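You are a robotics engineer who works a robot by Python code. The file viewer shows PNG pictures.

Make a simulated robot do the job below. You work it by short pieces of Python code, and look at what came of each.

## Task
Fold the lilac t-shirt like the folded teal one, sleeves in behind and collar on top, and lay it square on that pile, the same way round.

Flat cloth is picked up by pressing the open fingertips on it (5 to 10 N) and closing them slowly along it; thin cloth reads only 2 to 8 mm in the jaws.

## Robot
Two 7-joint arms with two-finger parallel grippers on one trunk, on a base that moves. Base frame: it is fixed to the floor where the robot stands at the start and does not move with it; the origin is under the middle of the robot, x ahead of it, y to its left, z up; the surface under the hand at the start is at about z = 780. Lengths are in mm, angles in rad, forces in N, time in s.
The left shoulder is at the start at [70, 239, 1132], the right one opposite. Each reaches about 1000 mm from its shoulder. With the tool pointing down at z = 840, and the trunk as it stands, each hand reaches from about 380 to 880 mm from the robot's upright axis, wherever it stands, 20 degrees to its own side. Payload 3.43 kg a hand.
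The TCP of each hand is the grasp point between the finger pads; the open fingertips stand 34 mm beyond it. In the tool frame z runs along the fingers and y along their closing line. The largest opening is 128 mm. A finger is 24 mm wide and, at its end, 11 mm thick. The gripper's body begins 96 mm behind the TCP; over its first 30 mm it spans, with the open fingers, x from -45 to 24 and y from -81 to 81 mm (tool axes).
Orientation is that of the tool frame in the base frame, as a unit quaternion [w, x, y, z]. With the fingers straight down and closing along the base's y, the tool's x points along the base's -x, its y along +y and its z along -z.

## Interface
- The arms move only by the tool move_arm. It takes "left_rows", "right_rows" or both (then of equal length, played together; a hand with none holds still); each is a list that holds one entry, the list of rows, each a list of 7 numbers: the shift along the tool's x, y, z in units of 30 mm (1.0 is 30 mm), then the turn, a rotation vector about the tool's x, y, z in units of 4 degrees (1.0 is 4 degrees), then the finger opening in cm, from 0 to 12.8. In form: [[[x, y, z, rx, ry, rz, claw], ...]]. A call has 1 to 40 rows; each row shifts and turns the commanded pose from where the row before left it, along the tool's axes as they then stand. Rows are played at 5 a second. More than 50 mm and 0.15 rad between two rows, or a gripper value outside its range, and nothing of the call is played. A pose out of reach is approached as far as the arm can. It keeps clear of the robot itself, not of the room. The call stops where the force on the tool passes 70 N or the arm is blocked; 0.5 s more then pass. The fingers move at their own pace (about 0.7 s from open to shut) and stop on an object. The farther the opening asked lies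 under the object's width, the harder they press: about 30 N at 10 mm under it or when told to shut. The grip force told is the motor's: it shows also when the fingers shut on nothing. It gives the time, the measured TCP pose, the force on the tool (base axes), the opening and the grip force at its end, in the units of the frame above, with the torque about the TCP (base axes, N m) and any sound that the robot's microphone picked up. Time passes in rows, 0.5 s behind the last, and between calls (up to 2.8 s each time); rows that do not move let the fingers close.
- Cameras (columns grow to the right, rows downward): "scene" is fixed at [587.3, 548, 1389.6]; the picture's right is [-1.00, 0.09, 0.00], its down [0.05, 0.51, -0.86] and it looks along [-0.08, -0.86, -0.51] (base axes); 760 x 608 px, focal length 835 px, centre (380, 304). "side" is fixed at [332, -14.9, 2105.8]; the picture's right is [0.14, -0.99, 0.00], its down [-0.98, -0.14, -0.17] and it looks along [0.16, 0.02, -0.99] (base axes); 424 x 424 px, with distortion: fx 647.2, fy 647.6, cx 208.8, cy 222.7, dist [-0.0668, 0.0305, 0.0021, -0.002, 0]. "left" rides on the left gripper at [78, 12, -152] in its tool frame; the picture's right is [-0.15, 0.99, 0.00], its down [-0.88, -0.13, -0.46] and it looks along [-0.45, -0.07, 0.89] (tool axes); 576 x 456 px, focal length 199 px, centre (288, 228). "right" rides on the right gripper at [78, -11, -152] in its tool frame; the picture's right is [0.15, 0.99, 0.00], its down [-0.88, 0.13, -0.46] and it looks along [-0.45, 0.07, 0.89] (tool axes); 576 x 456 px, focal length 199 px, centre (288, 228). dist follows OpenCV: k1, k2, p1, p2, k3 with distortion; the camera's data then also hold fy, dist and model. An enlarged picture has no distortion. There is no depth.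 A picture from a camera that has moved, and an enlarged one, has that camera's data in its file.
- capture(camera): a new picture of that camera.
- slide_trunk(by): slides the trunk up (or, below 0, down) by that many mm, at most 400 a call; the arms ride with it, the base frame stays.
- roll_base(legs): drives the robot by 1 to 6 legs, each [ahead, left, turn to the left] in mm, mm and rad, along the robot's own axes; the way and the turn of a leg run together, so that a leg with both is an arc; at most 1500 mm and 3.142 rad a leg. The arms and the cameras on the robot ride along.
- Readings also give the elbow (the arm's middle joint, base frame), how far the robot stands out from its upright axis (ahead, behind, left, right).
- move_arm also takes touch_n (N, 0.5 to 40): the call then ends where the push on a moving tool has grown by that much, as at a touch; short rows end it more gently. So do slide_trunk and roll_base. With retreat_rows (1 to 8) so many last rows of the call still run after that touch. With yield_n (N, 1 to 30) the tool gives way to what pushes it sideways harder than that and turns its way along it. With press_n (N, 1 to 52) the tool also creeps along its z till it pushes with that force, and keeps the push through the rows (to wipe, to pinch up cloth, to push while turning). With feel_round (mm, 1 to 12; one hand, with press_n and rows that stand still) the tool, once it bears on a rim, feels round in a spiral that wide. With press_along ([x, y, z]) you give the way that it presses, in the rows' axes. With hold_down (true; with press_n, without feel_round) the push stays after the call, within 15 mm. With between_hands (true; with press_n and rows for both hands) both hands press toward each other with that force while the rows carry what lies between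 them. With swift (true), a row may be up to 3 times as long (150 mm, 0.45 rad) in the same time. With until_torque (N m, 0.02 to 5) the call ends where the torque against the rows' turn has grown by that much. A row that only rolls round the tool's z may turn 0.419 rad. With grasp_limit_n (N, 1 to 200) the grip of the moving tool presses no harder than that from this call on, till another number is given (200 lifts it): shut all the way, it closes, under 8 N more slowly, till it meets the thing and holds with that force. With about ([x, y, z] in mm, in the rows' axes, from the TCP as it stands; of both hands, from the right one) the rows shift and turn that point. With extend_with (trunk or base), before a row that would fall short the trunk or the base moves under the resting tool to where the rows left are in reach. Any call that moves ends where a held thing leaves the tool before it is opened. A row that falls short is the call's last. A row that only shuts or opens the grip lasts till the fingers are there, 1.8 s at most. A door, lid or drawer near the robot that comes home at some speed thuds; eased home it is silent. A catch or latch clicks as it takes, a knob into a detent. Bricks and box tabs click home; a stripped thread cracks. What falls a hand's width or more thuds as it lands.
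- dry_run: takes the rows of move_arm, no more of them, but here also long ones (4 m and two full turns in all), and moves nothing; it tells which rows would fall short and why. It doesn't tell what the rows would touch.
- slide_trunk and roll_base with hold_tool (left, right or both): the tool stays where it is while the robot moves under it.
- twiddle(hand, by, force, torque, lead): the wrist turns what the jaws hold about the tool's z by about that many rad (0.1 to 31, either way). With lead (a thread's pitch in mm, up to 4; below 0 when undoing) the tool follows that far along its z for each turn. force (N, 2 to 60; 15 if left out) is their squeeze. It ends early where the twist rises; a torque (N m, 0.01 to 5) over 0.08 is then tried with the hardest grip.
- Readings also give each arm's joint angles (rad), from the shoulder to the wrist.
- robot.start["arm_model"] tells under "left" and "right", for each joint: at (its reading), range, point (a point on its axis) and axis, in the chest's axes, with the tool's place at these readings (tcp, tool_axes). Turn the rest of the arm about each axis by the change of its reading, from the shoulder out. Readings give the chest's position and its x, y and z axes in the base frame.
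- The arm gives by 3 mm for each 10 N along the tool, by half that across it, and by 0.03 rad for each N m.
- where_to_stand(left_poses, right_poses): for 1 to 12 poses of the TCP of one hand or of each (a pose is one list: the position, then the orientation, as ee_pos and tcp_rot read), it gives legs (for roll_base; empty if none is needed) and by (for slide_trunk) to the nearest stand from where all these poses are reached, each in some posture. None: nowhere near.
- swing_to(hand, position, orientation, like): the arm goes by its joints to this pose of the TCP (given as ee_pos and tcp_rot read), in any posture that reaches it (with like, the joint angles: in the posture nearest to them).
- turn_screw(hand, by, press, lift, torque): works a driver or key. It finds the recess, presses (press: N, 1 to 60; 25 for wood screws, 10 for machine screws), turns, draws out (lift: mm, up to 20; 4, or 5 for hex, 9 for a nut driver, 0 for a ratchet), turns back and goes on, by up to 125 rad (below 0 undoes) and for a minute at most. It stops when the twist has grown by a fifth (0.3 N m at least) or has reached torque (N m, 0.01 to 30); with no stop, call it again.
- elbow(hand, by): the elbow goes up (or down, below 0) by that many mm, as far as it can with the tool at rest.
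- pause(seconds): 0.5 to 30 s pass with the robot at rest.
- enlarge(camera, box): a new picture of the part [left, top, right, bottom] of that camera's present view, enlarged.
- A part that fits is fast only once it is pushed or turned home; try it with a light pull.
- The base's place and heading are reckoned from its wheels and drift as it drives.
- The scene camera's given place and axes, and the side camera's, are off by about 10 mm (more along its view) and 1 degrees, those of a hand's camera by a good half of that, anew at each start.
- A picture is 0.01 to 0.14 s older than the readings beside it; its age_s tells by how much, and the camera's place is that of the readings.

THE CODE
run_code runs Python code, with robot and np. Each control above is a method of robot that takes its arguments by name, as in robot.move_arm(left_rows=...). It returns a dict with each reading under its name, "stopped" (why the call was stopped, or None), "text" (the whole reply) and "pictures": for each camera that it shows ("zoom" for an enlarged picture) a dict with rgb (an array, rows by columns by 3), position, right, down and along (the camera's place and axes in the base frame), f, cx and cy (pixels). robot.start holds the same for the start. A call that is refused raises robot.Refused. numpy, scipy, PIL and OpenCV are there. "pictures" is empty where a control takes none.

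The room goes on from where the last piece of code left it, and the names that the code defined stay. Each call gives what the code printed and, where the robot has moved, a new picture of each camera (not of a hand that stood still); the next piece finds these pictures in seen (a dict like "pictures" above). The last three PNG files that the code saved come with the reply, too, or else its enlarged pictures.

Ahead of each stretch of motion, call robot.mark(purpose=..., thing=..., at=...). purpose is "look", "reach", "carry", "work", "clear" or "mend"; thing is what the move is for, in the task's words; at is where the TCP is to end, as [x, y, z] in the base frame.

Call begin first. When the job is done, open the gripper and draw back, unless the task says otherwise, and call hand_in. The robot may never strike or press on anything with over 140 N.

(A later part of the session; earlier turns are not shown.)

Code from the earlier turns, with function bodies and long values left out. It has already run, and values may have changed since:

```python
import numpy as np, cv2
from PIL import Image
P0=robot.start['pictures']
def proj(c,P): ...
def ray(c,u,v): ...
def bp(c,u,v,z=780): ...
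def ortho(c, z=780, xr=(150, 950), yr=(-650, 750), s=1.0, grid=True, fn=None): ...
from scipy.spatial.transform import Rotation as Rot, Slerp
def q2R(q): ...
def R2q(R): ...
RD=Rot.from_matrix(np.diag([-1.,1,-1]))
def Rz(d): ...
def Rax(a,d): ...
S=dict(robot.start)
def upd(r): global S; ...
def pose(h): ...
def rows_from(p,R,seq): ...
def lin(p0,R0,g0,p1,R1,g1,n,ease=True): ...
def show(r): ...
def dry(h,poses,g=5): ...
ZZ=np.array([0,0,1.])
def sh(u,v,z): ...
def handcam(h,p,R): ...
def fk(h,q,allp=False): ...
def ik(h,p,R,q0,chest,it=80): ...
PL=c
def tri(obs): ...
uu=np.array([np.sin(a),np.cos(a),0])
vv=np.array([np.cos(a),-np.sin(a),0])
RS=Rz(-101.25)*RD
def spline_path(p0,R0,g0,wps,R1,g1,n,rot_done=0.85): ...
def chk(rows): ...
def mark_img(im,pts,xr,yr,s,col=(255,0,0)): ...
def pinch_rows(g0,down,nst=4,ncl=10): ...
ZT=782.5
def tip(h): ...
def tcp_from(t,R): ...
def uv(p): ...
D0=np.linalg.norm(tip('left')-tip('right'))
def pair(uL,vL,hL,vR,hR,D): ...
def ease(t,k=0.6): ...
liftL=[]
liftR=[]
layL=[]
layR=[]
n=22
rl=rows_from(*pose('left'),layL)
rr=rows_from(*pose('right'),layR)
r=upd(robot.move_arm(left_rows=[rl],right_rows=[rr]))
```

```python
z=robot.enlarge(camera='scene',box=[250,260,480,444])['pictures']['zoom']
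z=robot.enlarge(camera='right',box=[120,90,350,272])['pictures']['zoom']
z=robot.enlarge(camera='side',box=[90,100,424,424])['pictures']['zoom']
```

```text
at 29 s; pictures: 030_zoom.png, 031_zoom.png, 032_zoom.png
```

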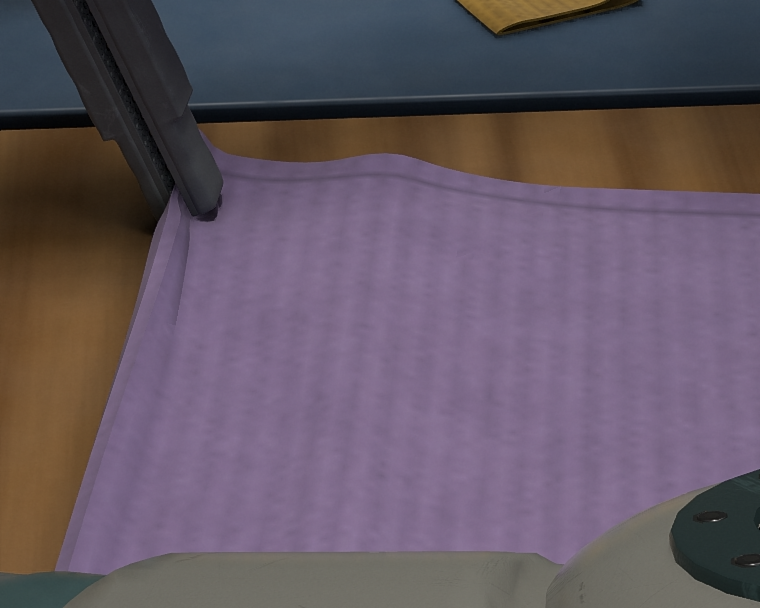

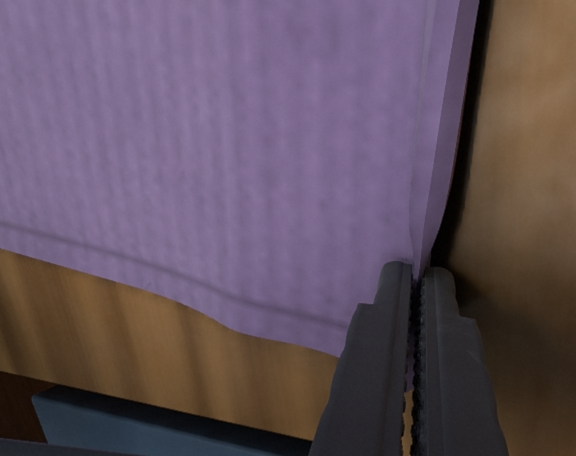

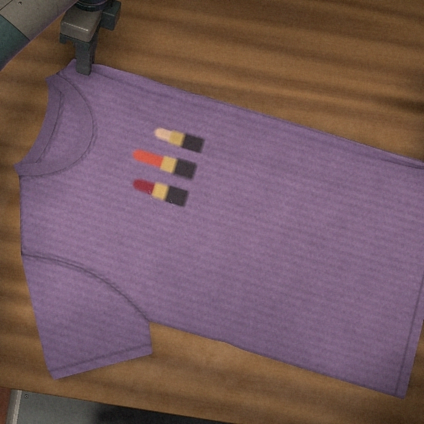

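```python
import os; print(sorted(os.listdir('.')))
zA=robot.enlarge(camera='side',box=[90,120,270,300])['pictures']['zoom']
zB=robot.enlarge(camera='side',box=[90,244,270,424])['pictures']['zoom']
zC=robot.enlarge(camera='side',box=[212,200,424,412])['pictures']['zoom']
def mosaic(cs,**k):
    out=None
    for c in cs:
        im=ortho(c,**dict(k,grid=False))
        if out is None: out=im
        else:
            m=cv2.erode((im.sum(2)>0).astype(np.uint8),np.ones((7,7)))>0; out[m]=im[m]
    xr,yr,s=k['xr'],k['yr'],k['s']; ov=out.copy()
    for x in range(int(np.ceil(xr[0]/100))*100,xr[1]+1,100): cv2.line(ov,(0,int((xr[1]-x)*s)),(out.shape[1],int((xr[1]-x)*s)),(255,255,255),1)
    for y in range(int(np.ceil(yr[0]/100))*100,yr[1]+1,100): cv2.line(ov,(int((yr[1]-y)*s),0),(int((yr[1]-y)*s),out.shape[0]),(255,255,255),1)
    out=cv2.addWeighted(out,0.75,ov,0.25,0)
    for x in range(int(np.ceil(xr[0]/100))*100,xr[1]+1,100): cv2.putText(out,str(x),(2,int((xr[1]-x)*s)-2),0,0.45,(255,255,0),1)
    for y in range(int(np.ceil(yr[0]/100))*100,yr[1]+1,100): cv2.putText(out,str(y),(int((yr[1]-y)*s)+2,12),0,0.45,(255,255,0),1)
    return out
xr,yr=(150,750),(-550,300)
im=mosaic([seen['side'],zA,zB,zC],z=785,xr=xr,yr=yr,s=1.6)
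mark_img(im,[tip('left'),tip('right')],xr,yr,1.6)
im2=mosaic([seen['scene']],z=783,xr=xr,yr=(-550,-200),s=1.6); mark_img(im2,[tip('right')],xr,(-550,-200),1.6)
im3=mosaic([seen['right']],z=783,xr=xr,yr=(-550,-200),s=1.6); mark_img(im3,[tip('right')],xr,(-550,-200),1.6)
im4=mosaic([seen['left']],z=783,xr=xr,yr=(0,300),s=1.6); mark_img(im4,[tip('left')],xr,(0,300),1.6)
Image.fromarray(im).save('m.png'); Image.fromarray(np.hstack([im4,im2,im3])).save('m2.png')
```

```text
['.link', '.mark', '.new', '.shown', 'chk.png', 'l.png', 'now.json', 'o_l2.png', 'o_left.png', 'o_pile.png', 'o_rs.png', 'o_side.png', 'pics', 'printed.txt', 's_left.png', 's_right.png', 's_side.png', 'z.png', 'zp.png']
at 29 s; pictures: m.png, m2.png
```

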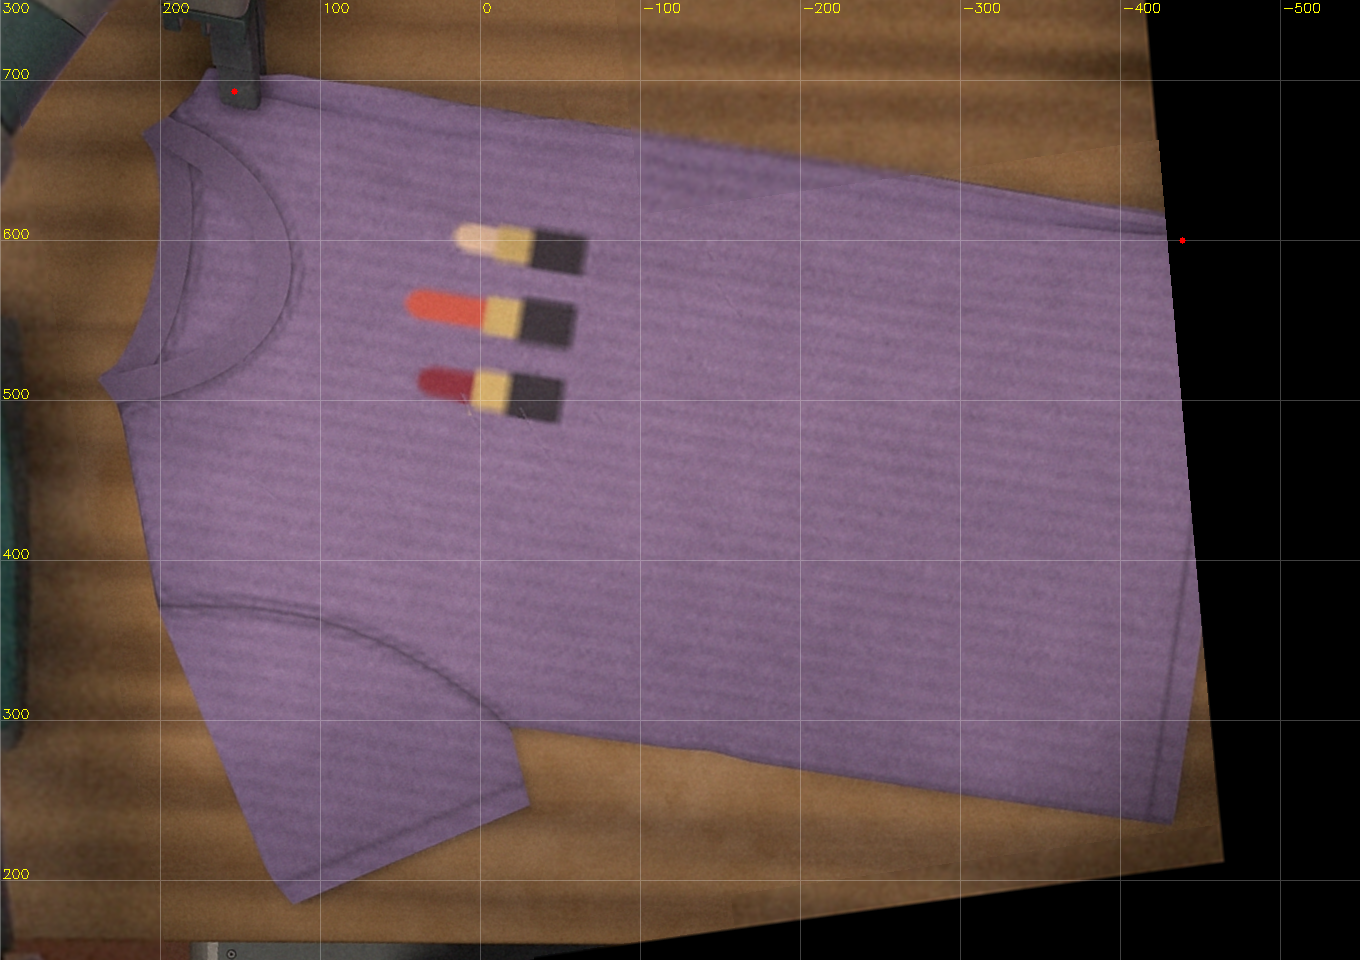

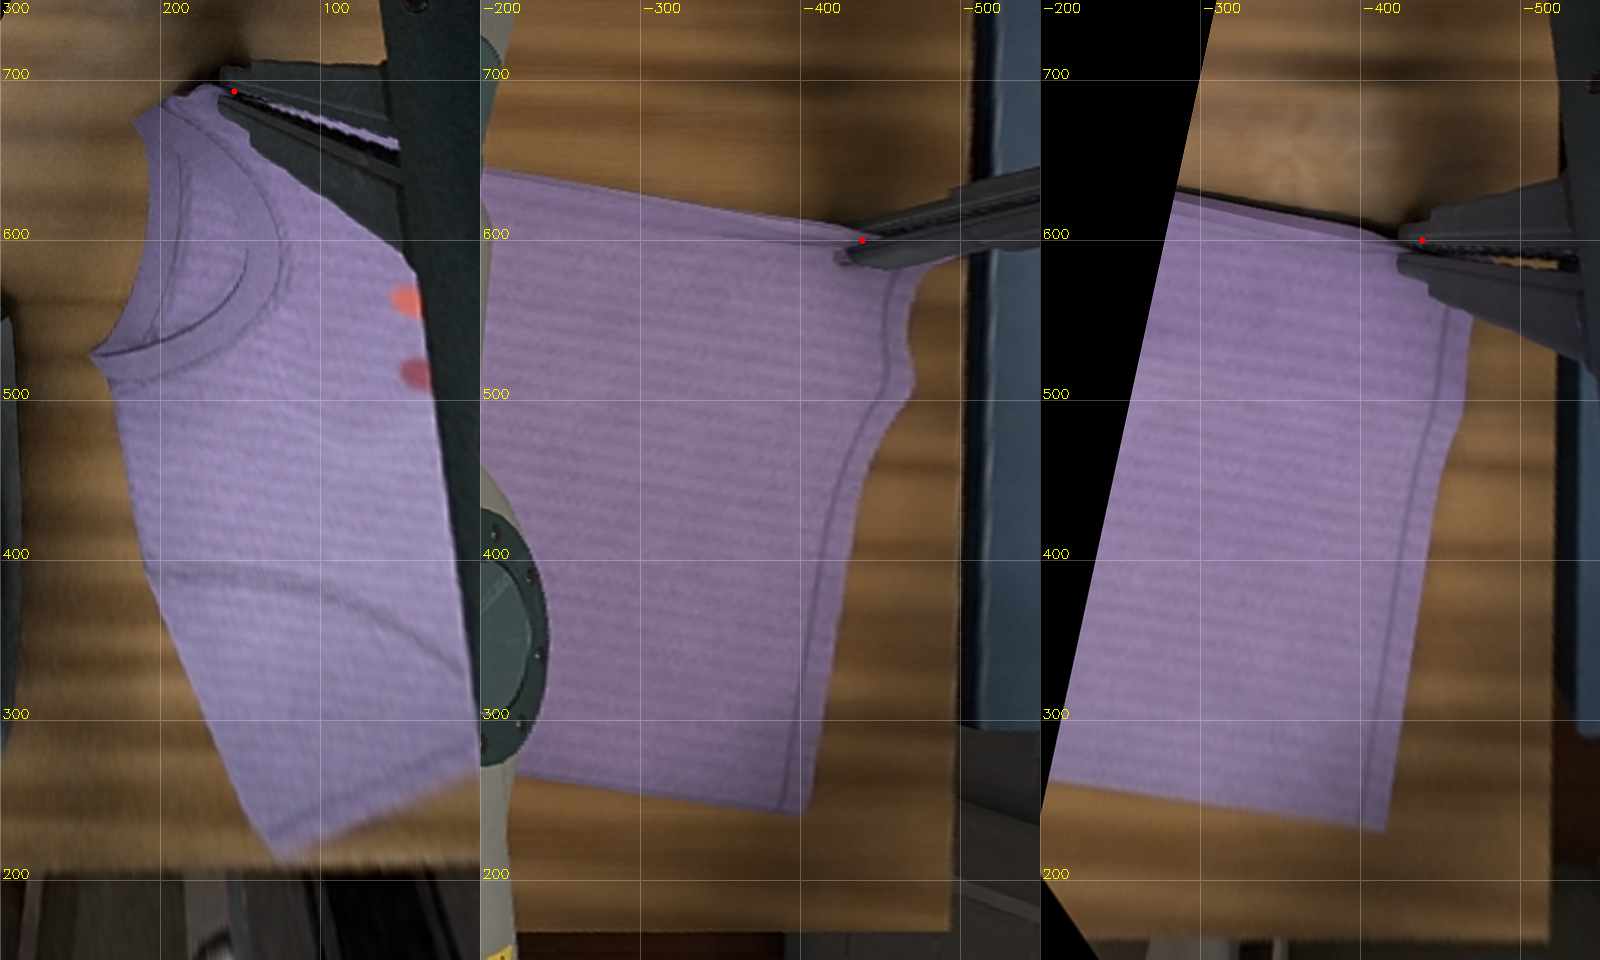

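```python
import json
print(sorted(os.listdir('pics')))
f=[x for x in sorted(os.listdir('pics')) if 'left' in x]
im=Image.open('pics/'+f[-1]); print(im.info)
```

```text
['000_left.json', '000_left.png', '000_right.json', '000_right.png', '000_scene.json', '000_scene.png', '000_side.json', '000_side.png', '001_left.json', '001_left.png', '001_right.json', '001_right.png', '001_scene.json', '001_scene.png', '001_side.json', '001_side.png', '002_zoom.json', '002_zoom.png', '003_zoom.json', '003_zoom.png', '004_zoom.json', '004_zoom.png', '009_left.json', '009_left.png', '009_right.json', '009_right.png', '009_scene.json', '009_scene.png', '009_side.json', '009_side.png', '011_left.json', '011_left.png', '012_left.json', '012_left.png', '012_right.json', '012_right.png', '012_scene.json', '012_scene.png', '012_side.json', '012_side.png', '013_zoom.json', '013_zoom.png', '014_zoom.json', '014_zoom.png', '017_left.json', '017_left.png', '017_right.json', '017_right.png', '017_scene.json', '017_scene.png', '017_side.json', '017_side.png', '018_zoom.json', '018_zoom.png', '020_left.json', '020_left.png', '020_right.json', '020_right.png', '020_scene.json', '020_scene.png', '020_side.json', '020_side.png', '022_left.json', '022_left.png', '022_right.json', '022_right.png', '022_scene.json', '022_scene.png', '022_side.json', '022_side.png', '024_left.json', '024_left.png', '024_right.json', '024_right.png', '024_scene.json', '024_scene.png', '024_side.json', '024_side.png', '025_zoom.json', '025_zoom.png', '026_zoom.json', '026_zoom.png', '027_zoom.json', '027_zoom.png', '029_left.json', '029_left.png', '029_right.json', '029_right.png', '029_scene.json', '029_scene.png', '029_side.json', '029_side.png', '030_zoom.json', '030_zoom.png', '031_zoom.json', '031_zoom.png', '032_zoom.json',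 '032_zoom.png', '033_zoom.json', '033_zoom.png', '034_zoom.json', '034_zoom.png', '035_zoom.json', '035_zoom.png']
{}
at 29 s; pictures: none, as the robot has not moved
```

```python
def loadpic(n):
    d=json.load(open(f'pics/{n}.json')); c={k:(np.array(v) if isinstance(v,list) else v) for k,v in d.items()}
    c['rgb']=np.array(Image.open(f'pics/{n}.png').convert('RGB')); return c
c=loadpic('024_left'); print({k:v for k,v in c.items() if k!='rgb'})
for z in (700,780,850): print(z,bp(c,167,104,z).round(),bp(c,0,190,z).round(),bp(c,117,0,z).round())
for px in [(145,157),(0,187),(60,268),(120,245),(208,195)]: print(px,bp(c,*px,0).round())
g=lambda a:(255*(a/255.)**0.6).astype(np.uint8)
Image.fromarray(g(c['rgb'])).resize((1152,912),Image.LANCZOS).save('a.png')
c2=loadpic('024_right'); Image.fromarray(g(c2['rgb'])).resize((1152,912),Image.LANCZOS).save('b.png')
c3=loadpic('029_left'); Image.fromarray(g(c3['rgb'])).resize((1152,912),Image.LANCZOS).save('c.png')
```

```text
{'position': array([ 453.9,  277.2, 1224.9]), 'right': array([ 0.9312, -0.3364, -0.1407]), 'down': array([-0.2375, -0.8523,  0.4661]), 'along': array([-0.2766, -0.4006, -0.8735]), 'f': 198.6, 'cx': 288.0, 'cy': 228.0, 'age_s': 0.029}
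700 [115. 441. 700.] [-640.  450.  700.] [125. 631. 700.]
780 [167. 416. 780.] [-474.  424.  780.] [175. 577. 780.]
850 [212. 394. 850.] [-328.  401.  850.] [219. 530. 850.]
(145, 157) [-671.  468.    0.]
(0, 187) [-2070.   698.     0.]
(60, 268) [-2308.   -92.     0.]
(120, 245) [-1405.   -47.     0.]
(208, 195) [-385.  108.    0.]
at 29 s; pictures: a.png, b.png, c.png
```

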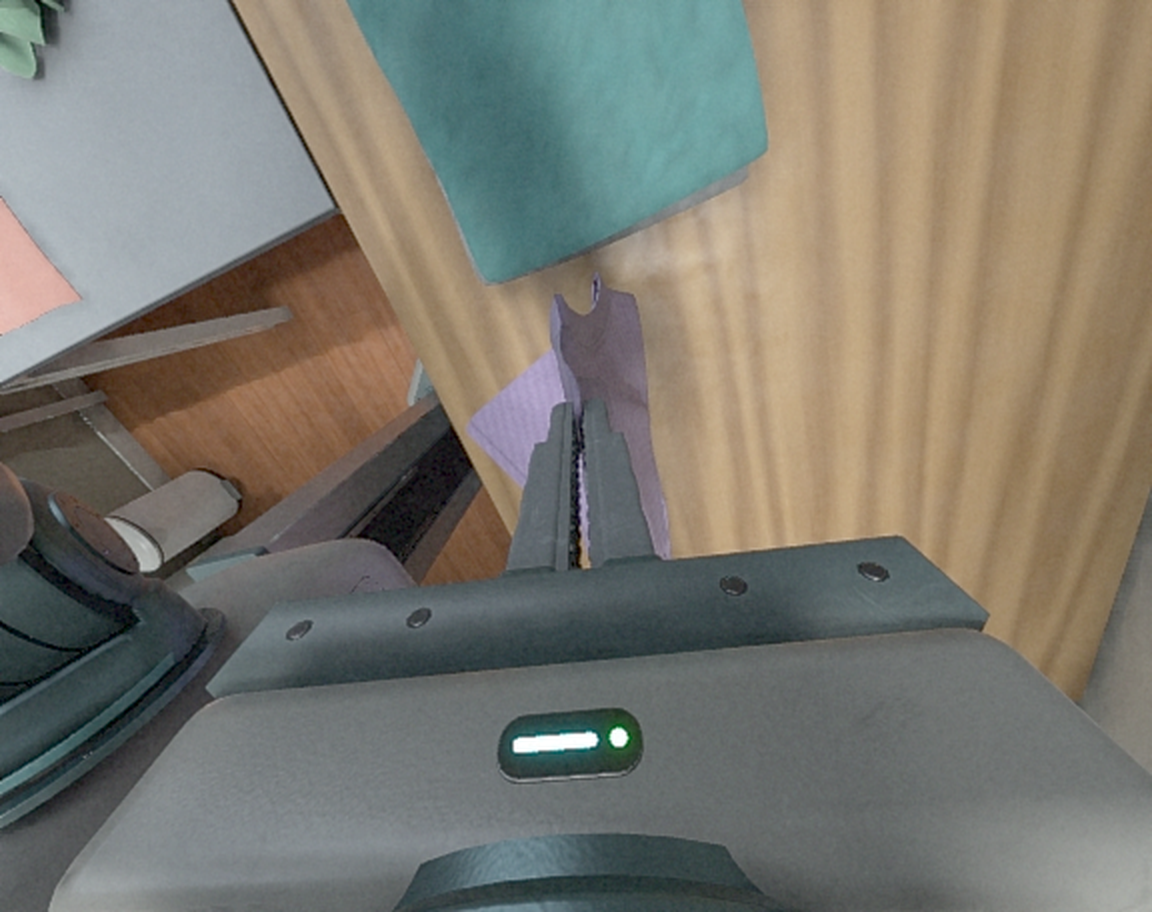

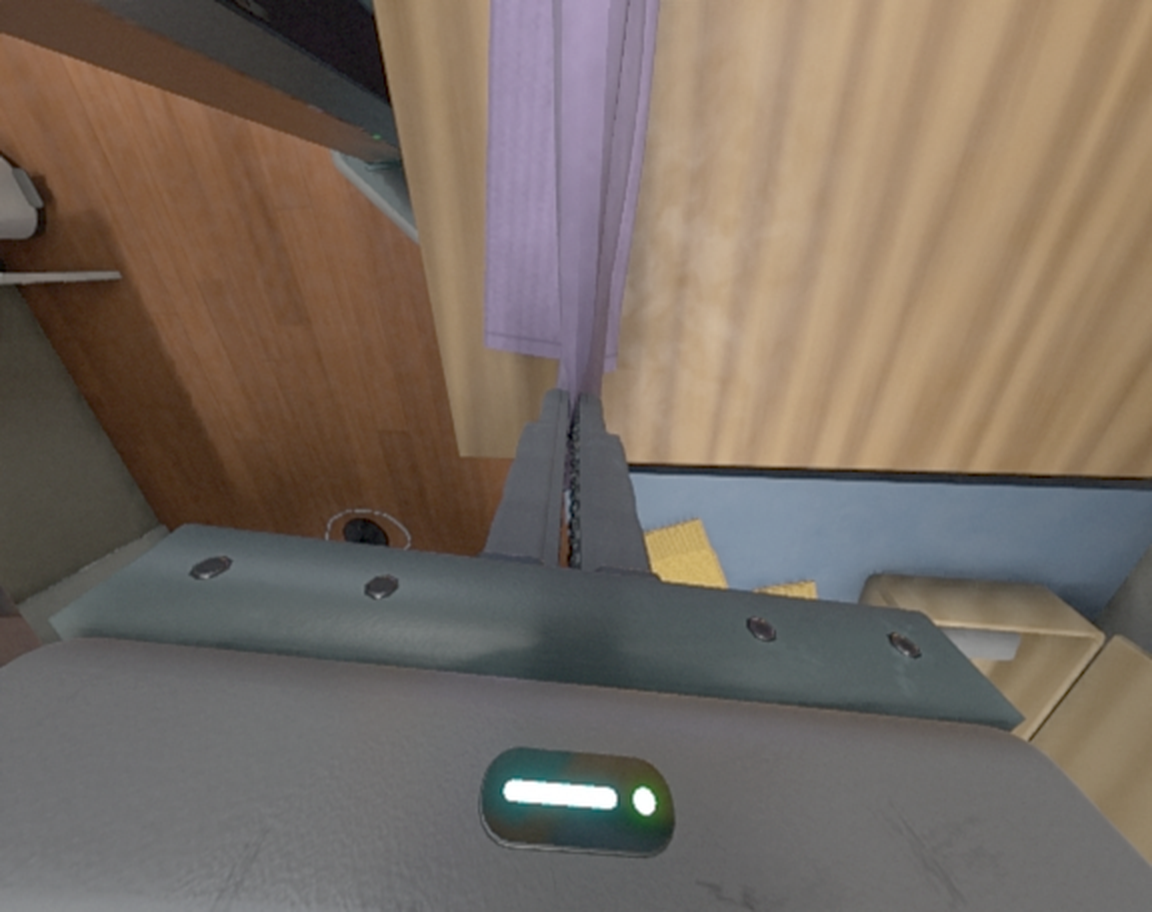

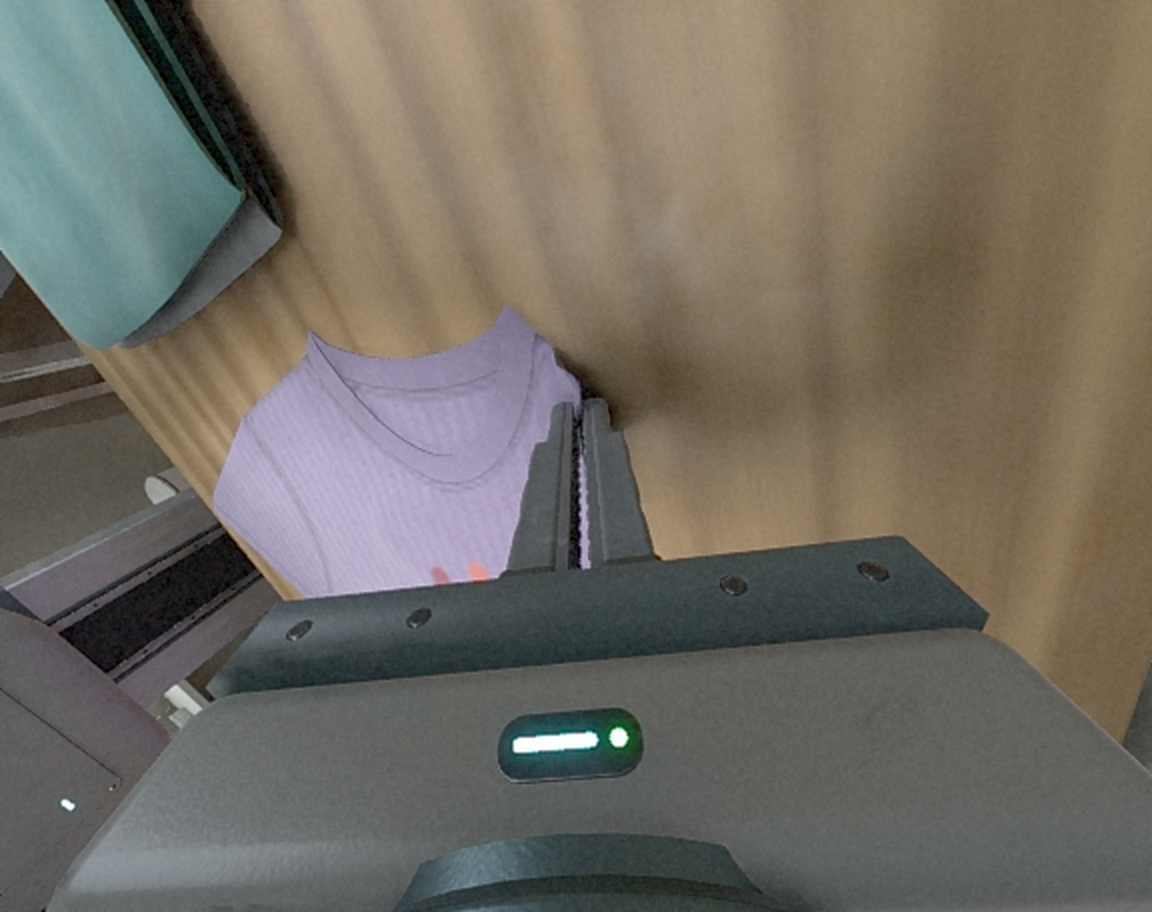

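```python
def release_seq(h,out_dir,Rend,end_off,n=6,g=2.2,gend=5.5):
    p,R=pose(h); zt=R.apply([0,0,-1.])
    seq=[(p+ZZ*1.5,R,1.3),(p+ZZ*3,R,g),(p+ZZ*4+zt*1,R,g),(p+ZZ*5+zt*12+out_dir*3,R,g),(p+ZZ*5+zt*32+out_dir*6,R,g)]
    p1=seq[-1][0]
    seq+=spline_path(p1,R,g,[p1+zt*25,p+end_off],Rend,gend,n,1.0)
    return seq
RS2=Rz(-99.4)*RD
sl_=release_seq('left',vv,RS2,np.array([-50,12,95.])); sr_=release_seq('right',vv,RS2,np.array([-50,12,95.]))
rl=rows_from(*pose('left'),sl_); rr=rows_from(*pose('right'),sr_); print(chk(rl),chk(rr))
robot.mark(purpose='clear',thing='lilac t-shirt, far fold',at=sl_[-1][0].tolist())
r=upd(robot.move_arm(left_rows=[rl],right_rows=[rr])); show(r)
zA=robot.enlarge(camera='side',box=[90,120,270,300])['pictures']['zoom']
zB=robot.enlarge(camera='side',box=[90,244,270,424])['pictures']['zoom']
zC=robot.enlarge(camera='side',box=[212,200,424,412])['pictures']['zoom']
zD=robot.enlarge(camera='side',box=[212,120,424,332])['pictures']['zoom']
Image.fromarray(mosaic([zD,zA,zB,zC],z=785,xr=(150,750),yr=(-550,300),s=1.6)).save('m.png')
```

```text
(27.8, 0.064) (27.8, 0.065)
stopped None
time 32.4
left_ee_pos [655.0, 162.6, 917.3]
left_force [-0.1, -0.2, 0.1]
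left_grip_width 54.9
left_grasp_force 0.1
left_joint angles [1.838, 0.518, -1.93, 1.59, 1.801, -1.347, -0.735]
left_elbow [447.0, 425.0, 1224.0]
right_ee_pos [561.9, -429.2, 917.3]
right_force [-0.9, 0.3, -0.3]
right_grip_width 55.5
right_grasp_force 0.1
right_joint angles [1.796, 1.14, -1.805, 1.834, -1.491, 1.511, -0.731]
right_elbow [275.0, -615.0, 1172.0]
robot x, y, heading [2.1, -3.1, -0.001]
chest position [5.0, -1.2, 1132.1]
at 32 s; pictures: scene, right, left, side, m.png
```

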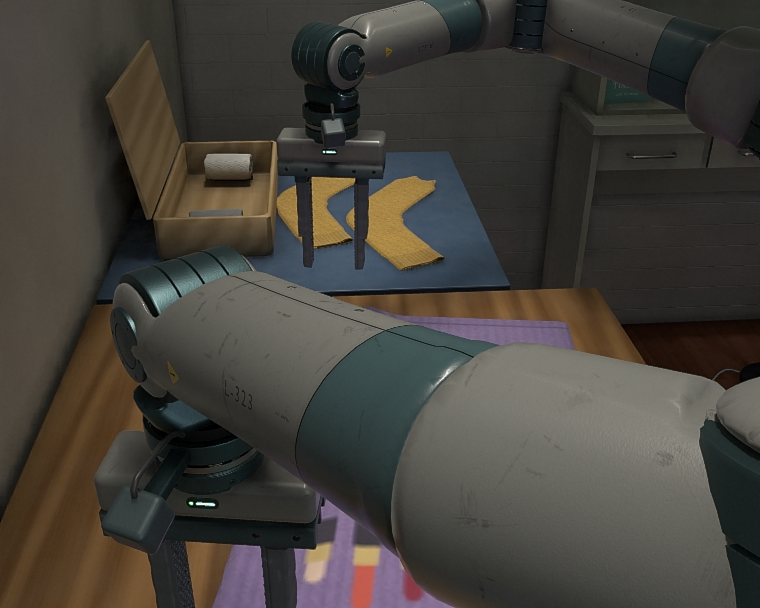

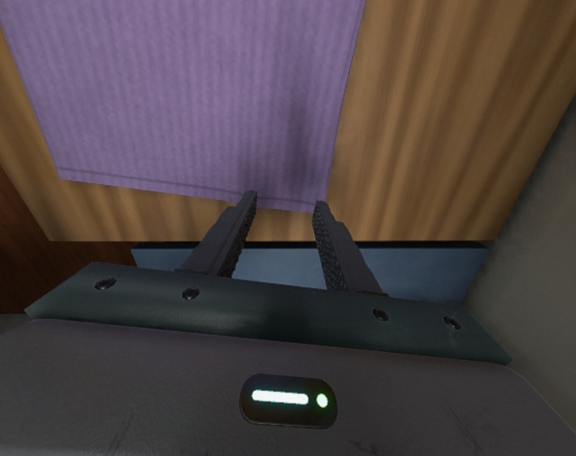

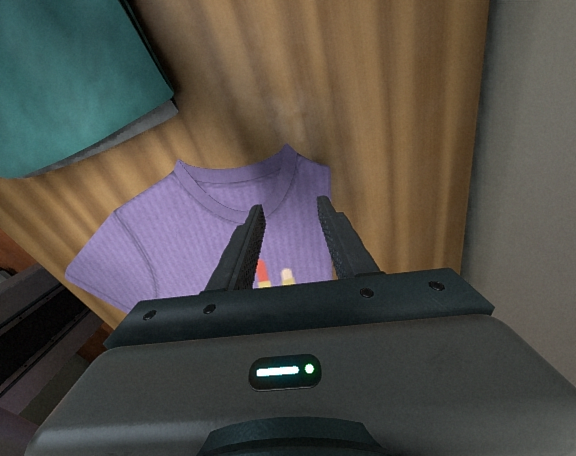

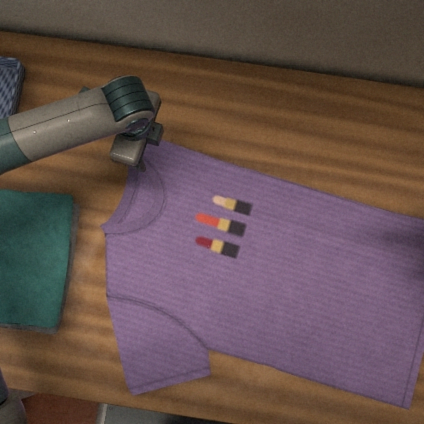

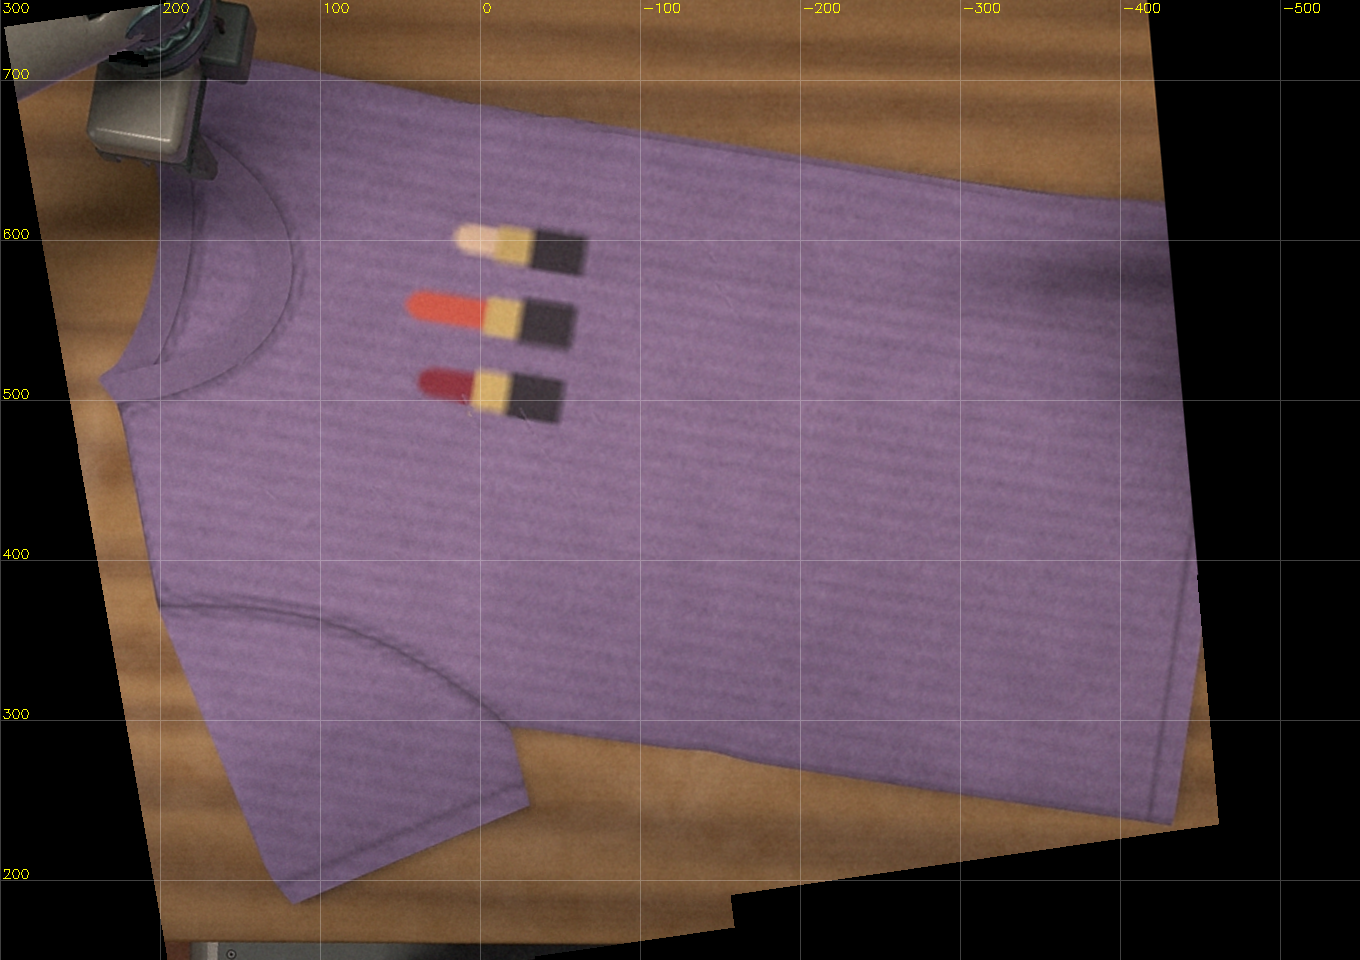

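```python
from scipy.optimize import least_squares
L17=loadpic('017_left'); R17=loadpic('017_right'); L29=loadpic('029_left'); R29=loadpic('029_right'); L24=loadpic('024_left'); S29=loadpic('029_scene')
Lnow=seen['left']; Rnow=seen['right']
OB=[]
def addo(cam,c,z,d):
    for k,(x,y) in d.items(): OB.append((cam,c,k,proj(c,[x,y,z])))
addo('side',P0['side'],780,dict(F1=(640,222),F2=(487,252),F4=(797,-122),F5=(754,-97),F6=(262,2),F7=(211,-7),F10=(345,220),F11=(762,137),A=(450,-35),B=(569,-58)))
addo('left',P0['left'],780,dict(F1=(636,229),F2=(483,260),F3=(662,-489),F4=(788,-112),F5=(746,-86),F11=(754,145),A=(447,-26),B=(564,-48)))
addo('right',P0['right'],780,dict(F1=(632,232),F2=(480,262),F4=(790,-118),F5=(745,-93),F6=(252,12),A=(442,-27),B=(560,-50)))
addo('scene',P0['scene'],780,dict(F3=(663,-486),F4=(793,-118),F5=(750,-86),F6=(263,15),F7=(211,6),F8=(188,-385),A=(447,-25),B=(564,-49)))
addo('left',PL,780,dict(F1=(633,230),F2=(484,260),F3=(659,-483),F4=(786,-109),F5=(739,-83),F6=(260,13),F7=(210,2),F10=(343,228),A=(446,-25),B=(560,-46)))
addo('left',L17,782,dict(F1=(645,226),F2=(499,255),F11=(762,146)))
addo('right',R17,782,dict(F3=(670,-489)))
addo('side',P0['side'],785,dict(G2=(513,238),G10=(371,200),G8=(236,-432),G12=(186,116)))
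addo('left',L29,783,dict(G2=(528,244),G10=(394,210),G12=(213,126)))
addo('scene',S29,783,dict(G8=(241,-402))); addo('right',R29,783,dict(G8=(231,-415)))
OB+=[('left',Lnow,'G2',np.array([178.,160])),('left',Lnow,'G10',np.array([114.,211])),('right',Rnow,'G8',np.array([58.,179]))]
names=sorted({o[2] for o in OB}); cams=['left','right','side','scene']
def corr(c,x):
    A=np.array([c['right'],c['down'],c['along']],float); d=dict(c)
    B=Rot.from_rotvec(x[3:]).as_matrix().T@A
    d['position']=np.asarray(c['position'],float)+x[:3]@A; d['right'],d['down'],d['along']=B; return d
X0=np.array([np.mean([bp(c,*px,782)[:2] for cam,c,k,px in OB if k==n],0) for n in names])
# fingertip edge seen by the hand cameras (closed jaws), and by the fixed ones
P20=loadpic('029_left'); 
def res(v):
    cx={k:v[6*i:6*i+6] for i,k in enumerate(cams)}; X=v[24:].reshape(-1,2); out=[]
    for cam,c,k,px in OB:
        out+=list((proj(corr(c,cx[cam]),[*X[names.index(k)],783])-px)/0.8)
    for k in cams:
        s=(4,0.008) if k in('left','right') else (8,0.015)
        out+=list(cx[k][:3]/s[0])+list(cx[k][3:]/s[1])
    return np.array(out)
sol=least_squares(res,np.r_[np.zeros(24),X0.ravel()],loss='soft_l1',x_scale='jac')
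CX={k:sol.x[6*i:6*i+6] for i,k in enumerate(cams)}
for k in cams: print(k,CX[k][:3].round(1),np.degrees(CX[k][3:]).round(2))
print({n:x.round(1).tolist() for n,x in zip(names,sol.x[24:].reshape(-1,2))}); print(np.sqrt(np.mean(res(sol.x)[:2*len(OB)]**2))*0.8)
C=lambda k,c=None: corr(seen[k] if c is None else c,CX[k])
xr,yr=(130,760),(-550,330)
a=mosaic([C('side',c) for c in (zD,zA,zB,zC)],z=784,xr=xr,yr=yr,s=1.4)
b=np.hstack([mosaic([C('left')],z=784,xr=xr,yr=(-110,330),s=1.4),mosaic([C('right')],z=784,xr=xr,yr=(-550,-110),s=1.4)])
Image.fromarray(a).save('m.png');Image.fromarray(b).save('m2.png')
for h,c in(('left',L29),('right',R29)):
    p,R=None,None
```

```text
left [-4.   2.9 -5.9] [-0.57  0.12 -0.02]
right [-0.2  5.4  7.6] [-0.27  0.09 -0.04]
side [ 0.6 -0.4  6.8] [ 0.04 -0.23  0.1 ]
scene [-10.6   5.8   1.1] [ 0.71  0.31 -0.58]
{'A': [450.9, -30.4], 'B': [567.7, -52.9], 'F1': [639.3, 225.5], 'F10': [347.1, 223.7], 'F11': [759.9, 142.4], 'F2': [488.3, 255.3], 'F3': [667.1, -495.2], 'F4': [795.0, -118.4], 'F5': [752.4, -90.8], 'F6': [265.0, 7.4], 'F7': [213.4, -1.9], 'F8': [186.8, -402.0], 'G10': [373.8, 206.2], 'G12': [188.0, 120.6], 'G2': [514.8, 242.9], 'G8': [238.0, -424.2]}
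0.4285407576284831
at 32 s; pictures: m.png, m2.png
```

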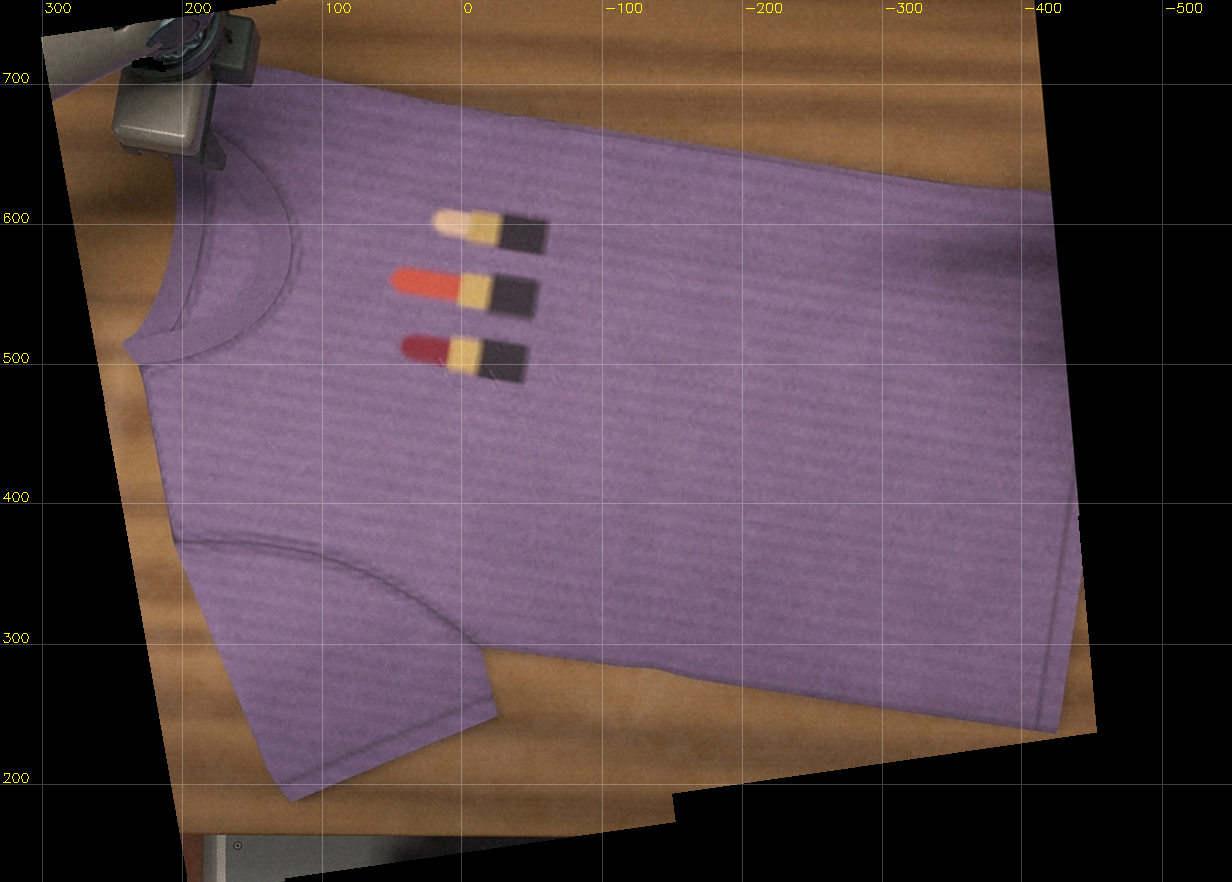

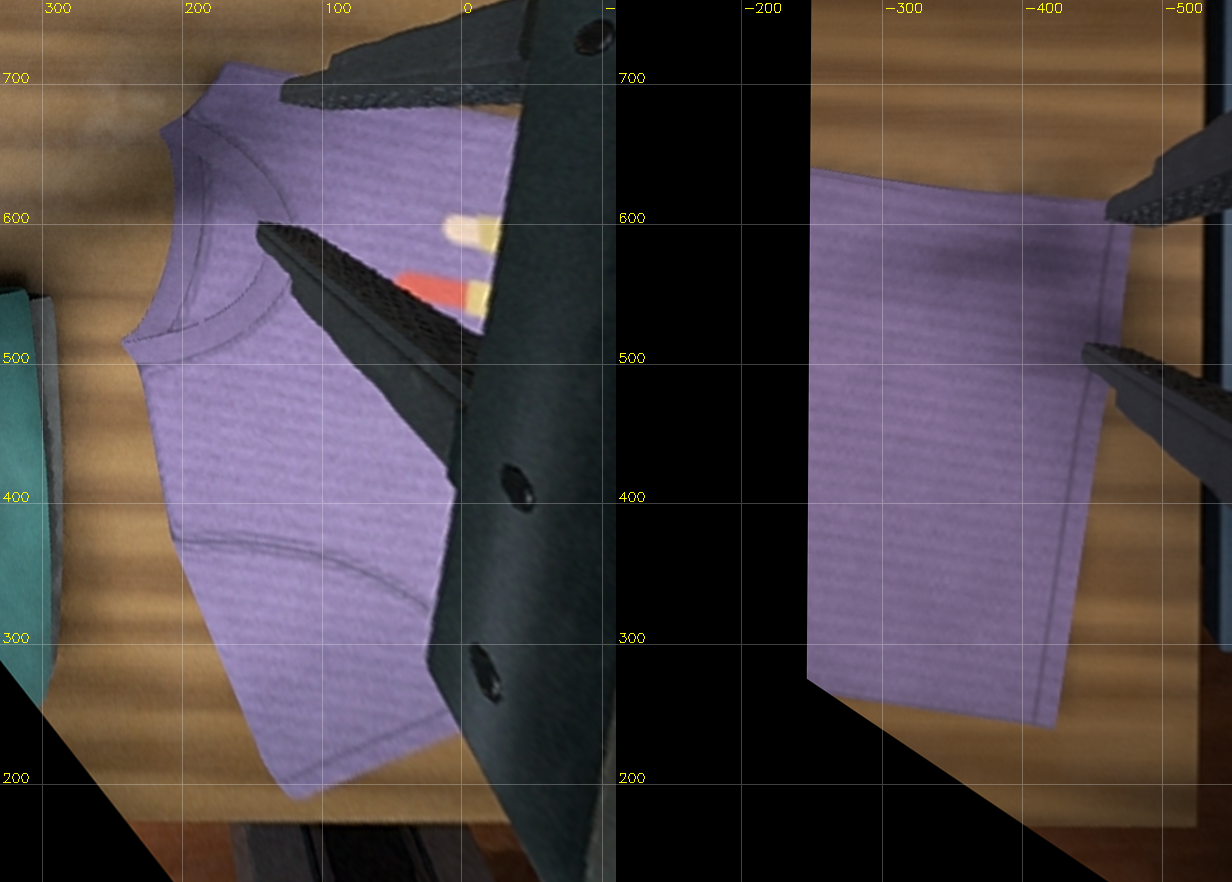

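```python
a=np.radians(9.1); uu=np.array([np.sin(a),np.cos(a),0]); vv=np.array([np.cos(a),-np.sin(a),0]); H0=np.array([480.5,-459,0]); RS=Rz(-99.1)*RD
for chest in ([-75,0,1132],[-105,0,1132],[-125,0,1132]):
  print('chest',chest)
  for h,u,hh in (('left',632,243),('right',30,228)):
    q=S[h+'_joint angles']
    for t,RR in [(sh(u,-143,ZT),RS),(sh(u,115,ZT+hh),Rax(uu,-8)*RS),(sh(u,-158,ZT+9),Rax(uu,-22)*RS)]:
        p=tcp_from(t,RR); q,e,m,el=ik(h,p,RR,q,np.array(chest,float),it=50); print(' ',h,p.round(),round(e),round(m,2),q.round(2),el.round())
```

```text
chest [-75, 0, 1132]
  left [439. 188. 816.] 0 0.46 [ 1.76  0.67 -2.07  2.05  1.53 -1.17 -0.37] [ 341.  483. 1185.]
  left [ 689.  148. 1059.] 0 0.54 [ 1.94  0.32 -1.88  1.08  1.89 -1.47 -1.02] [ 381.  348. 1275.]
  left [412. 192. 823.] 0 0.11 [ 1.79  0.74 -2.18  2.4   0.92 -1.15  0.1 ] [ 319.  512. 1187.]
  right [ 344. -407.  816.] 0 0.27 [ 1.64  1.34 -1.92  2.24 -1.73  1.35 -0.49] [ 120. -647. 1133.]
  right [ 594. -447. 1044.] 0 0.4 [ 1.91  0.95 -1.73  1.43 -1.47  1.61 -0.94] [ 252. -566. 1223.]
  right [ 317. -402.  823.] 19 0.0 [ 1.6   1.5  -1.98  2.51 -2.27  1.25 -0.23] [  49. -663. 1122.]
chest [-105, 0, 1132]
  left [439. 188. 816.] 0 0.52 [ 1.75  0.64 -2.05  1.95  1.57 -1.18 -0.46] [ 317.  475. 1182.]
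  left [ 689.  148. 1059.] 0 0.51 [ 1.9   0.25 -1.87  0.88  1.89 -1.5  -1.13] [ 362.  316. 1263.]
  left [412. 192. 823.] 0 0.2 [ 1.79  0.74 -2.16  2.31  0.96 -1.11  0.02] [ 291.  509. 1188.]
  right [ 344. -407.  816.] 0 0.36 [ 1.64  1.28 -1.91  2.16 -1.7   1.34 -0.52] [ 113. -639. 1134.]
  right [ 594. -447. 1044.] 0 0.41 [ 1.9   0.88 -1.74  1.3  -1.47  1.59 -1.  ] [ 245. -546. 1225.]
  right [ 317. -402.  823.] 0 0.03 [ 1.61  1.44 -1.97  2.48 -2.24  1.24 -0.24] [  44. -659. 1124.]
chest [-125, 0, 1132]
  left [439. 188. 816.] 0 0.53 [ 1.74  0.63 -2.04  1.88  1.59 -1.18 -0.51] [ 301.  469. 1180.]
  left [ 689.  148. 1059.] 0 0.48 [ 1.88  0.18 -1.86  0.72  1.89 -1.52 -1.22] [ 350.  288. 1253.]
  left [412. 192. 823.] 0 0.26 [ 1.79  0.73 -2.16  2.25  1.   -1.08 -0.03] [ 273.  506. 1190.]
  right [ 344. -407.  816.] 0 0.42 [ 1.64  1.24 -1.9   2.1  -1.68  1.33 -0.55] [ 107. -634. 1135.]
  right [ 594. -447. 1044.] 0 0.42 [ 1.89  0.83 -1.74  1.2  -1.46  1.59 -1.05] [ 240. -531. 1226.]
  right [ 317. -402.  823.] 0 0.08 [ 1.61  1.41 -1.96  2.43 -2.21  1.23 -0.25] [  40. -656. 1126.]
at 32 s; pictures: none, as the robot has not moved
```

```python
robot.mark(purpose='reach',thing='lilac t-shirt, near side at shoulder and hem',at=sh(632,-143,826).tolist())
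r=upd(robot.roll_base(legs=[[-120,0,0]])); show(r)
cl=robot.capture(camera='left')['pictures']['left']; cr=robot.capture(camera='right')['pictures']['right']
xr,yr=(130,760),(-550,330)
b=np.hstack([mosaic([C('left',cl)],z=784,xr=xr,yr=(-110,330),s=1.4),mosaic([C('right',cr)],z=784,xr=xr,yr=(-550,-110),s=1.4)])
mark_img(b,[(515,243),(667,215),(238,-424),(617,-479),(374,206)],xr,yr,1.4)
mark_img(b,[sh(u+du,-143+dv,0) for u in (632,30) for du in(-12,12) for dv in (-27,27)],xr,yr,1.4,(0,255,0))
Image.fromarray(b).save('m2.png')
```

```text
stopped None
time 34.3
left_ee_pos [537.9, 161.5, 916.9]
left_force [-0.2, -0.5, 0.4]
left_grip_width 54.9
left_grasp_force 0.1
left_joint angles [1.838, 0.517, -1.93, 1.588, 1.803, -1.347, -0.737]
left_elbow [330.0, 424.0, 1223.0]
right_ee_pos [443.4, -430.3, 916.8]
right_force [0.0, 0.1, 0.1]
right_grip_width 55.5
right_grasp_force 0.1
right_joint angles [1.796, 1.138, -1.806, 1.833, -1.491, 1.511, -0.733]
right_elbow [156.0, -615.0, 1171.0]
robot x, y, heading [-118.0, -1.5, 0.003]
chest position [-112.7, -1.0, 1132.1]
at 34 s; pictures: scene, right, left, side, m2.png
```

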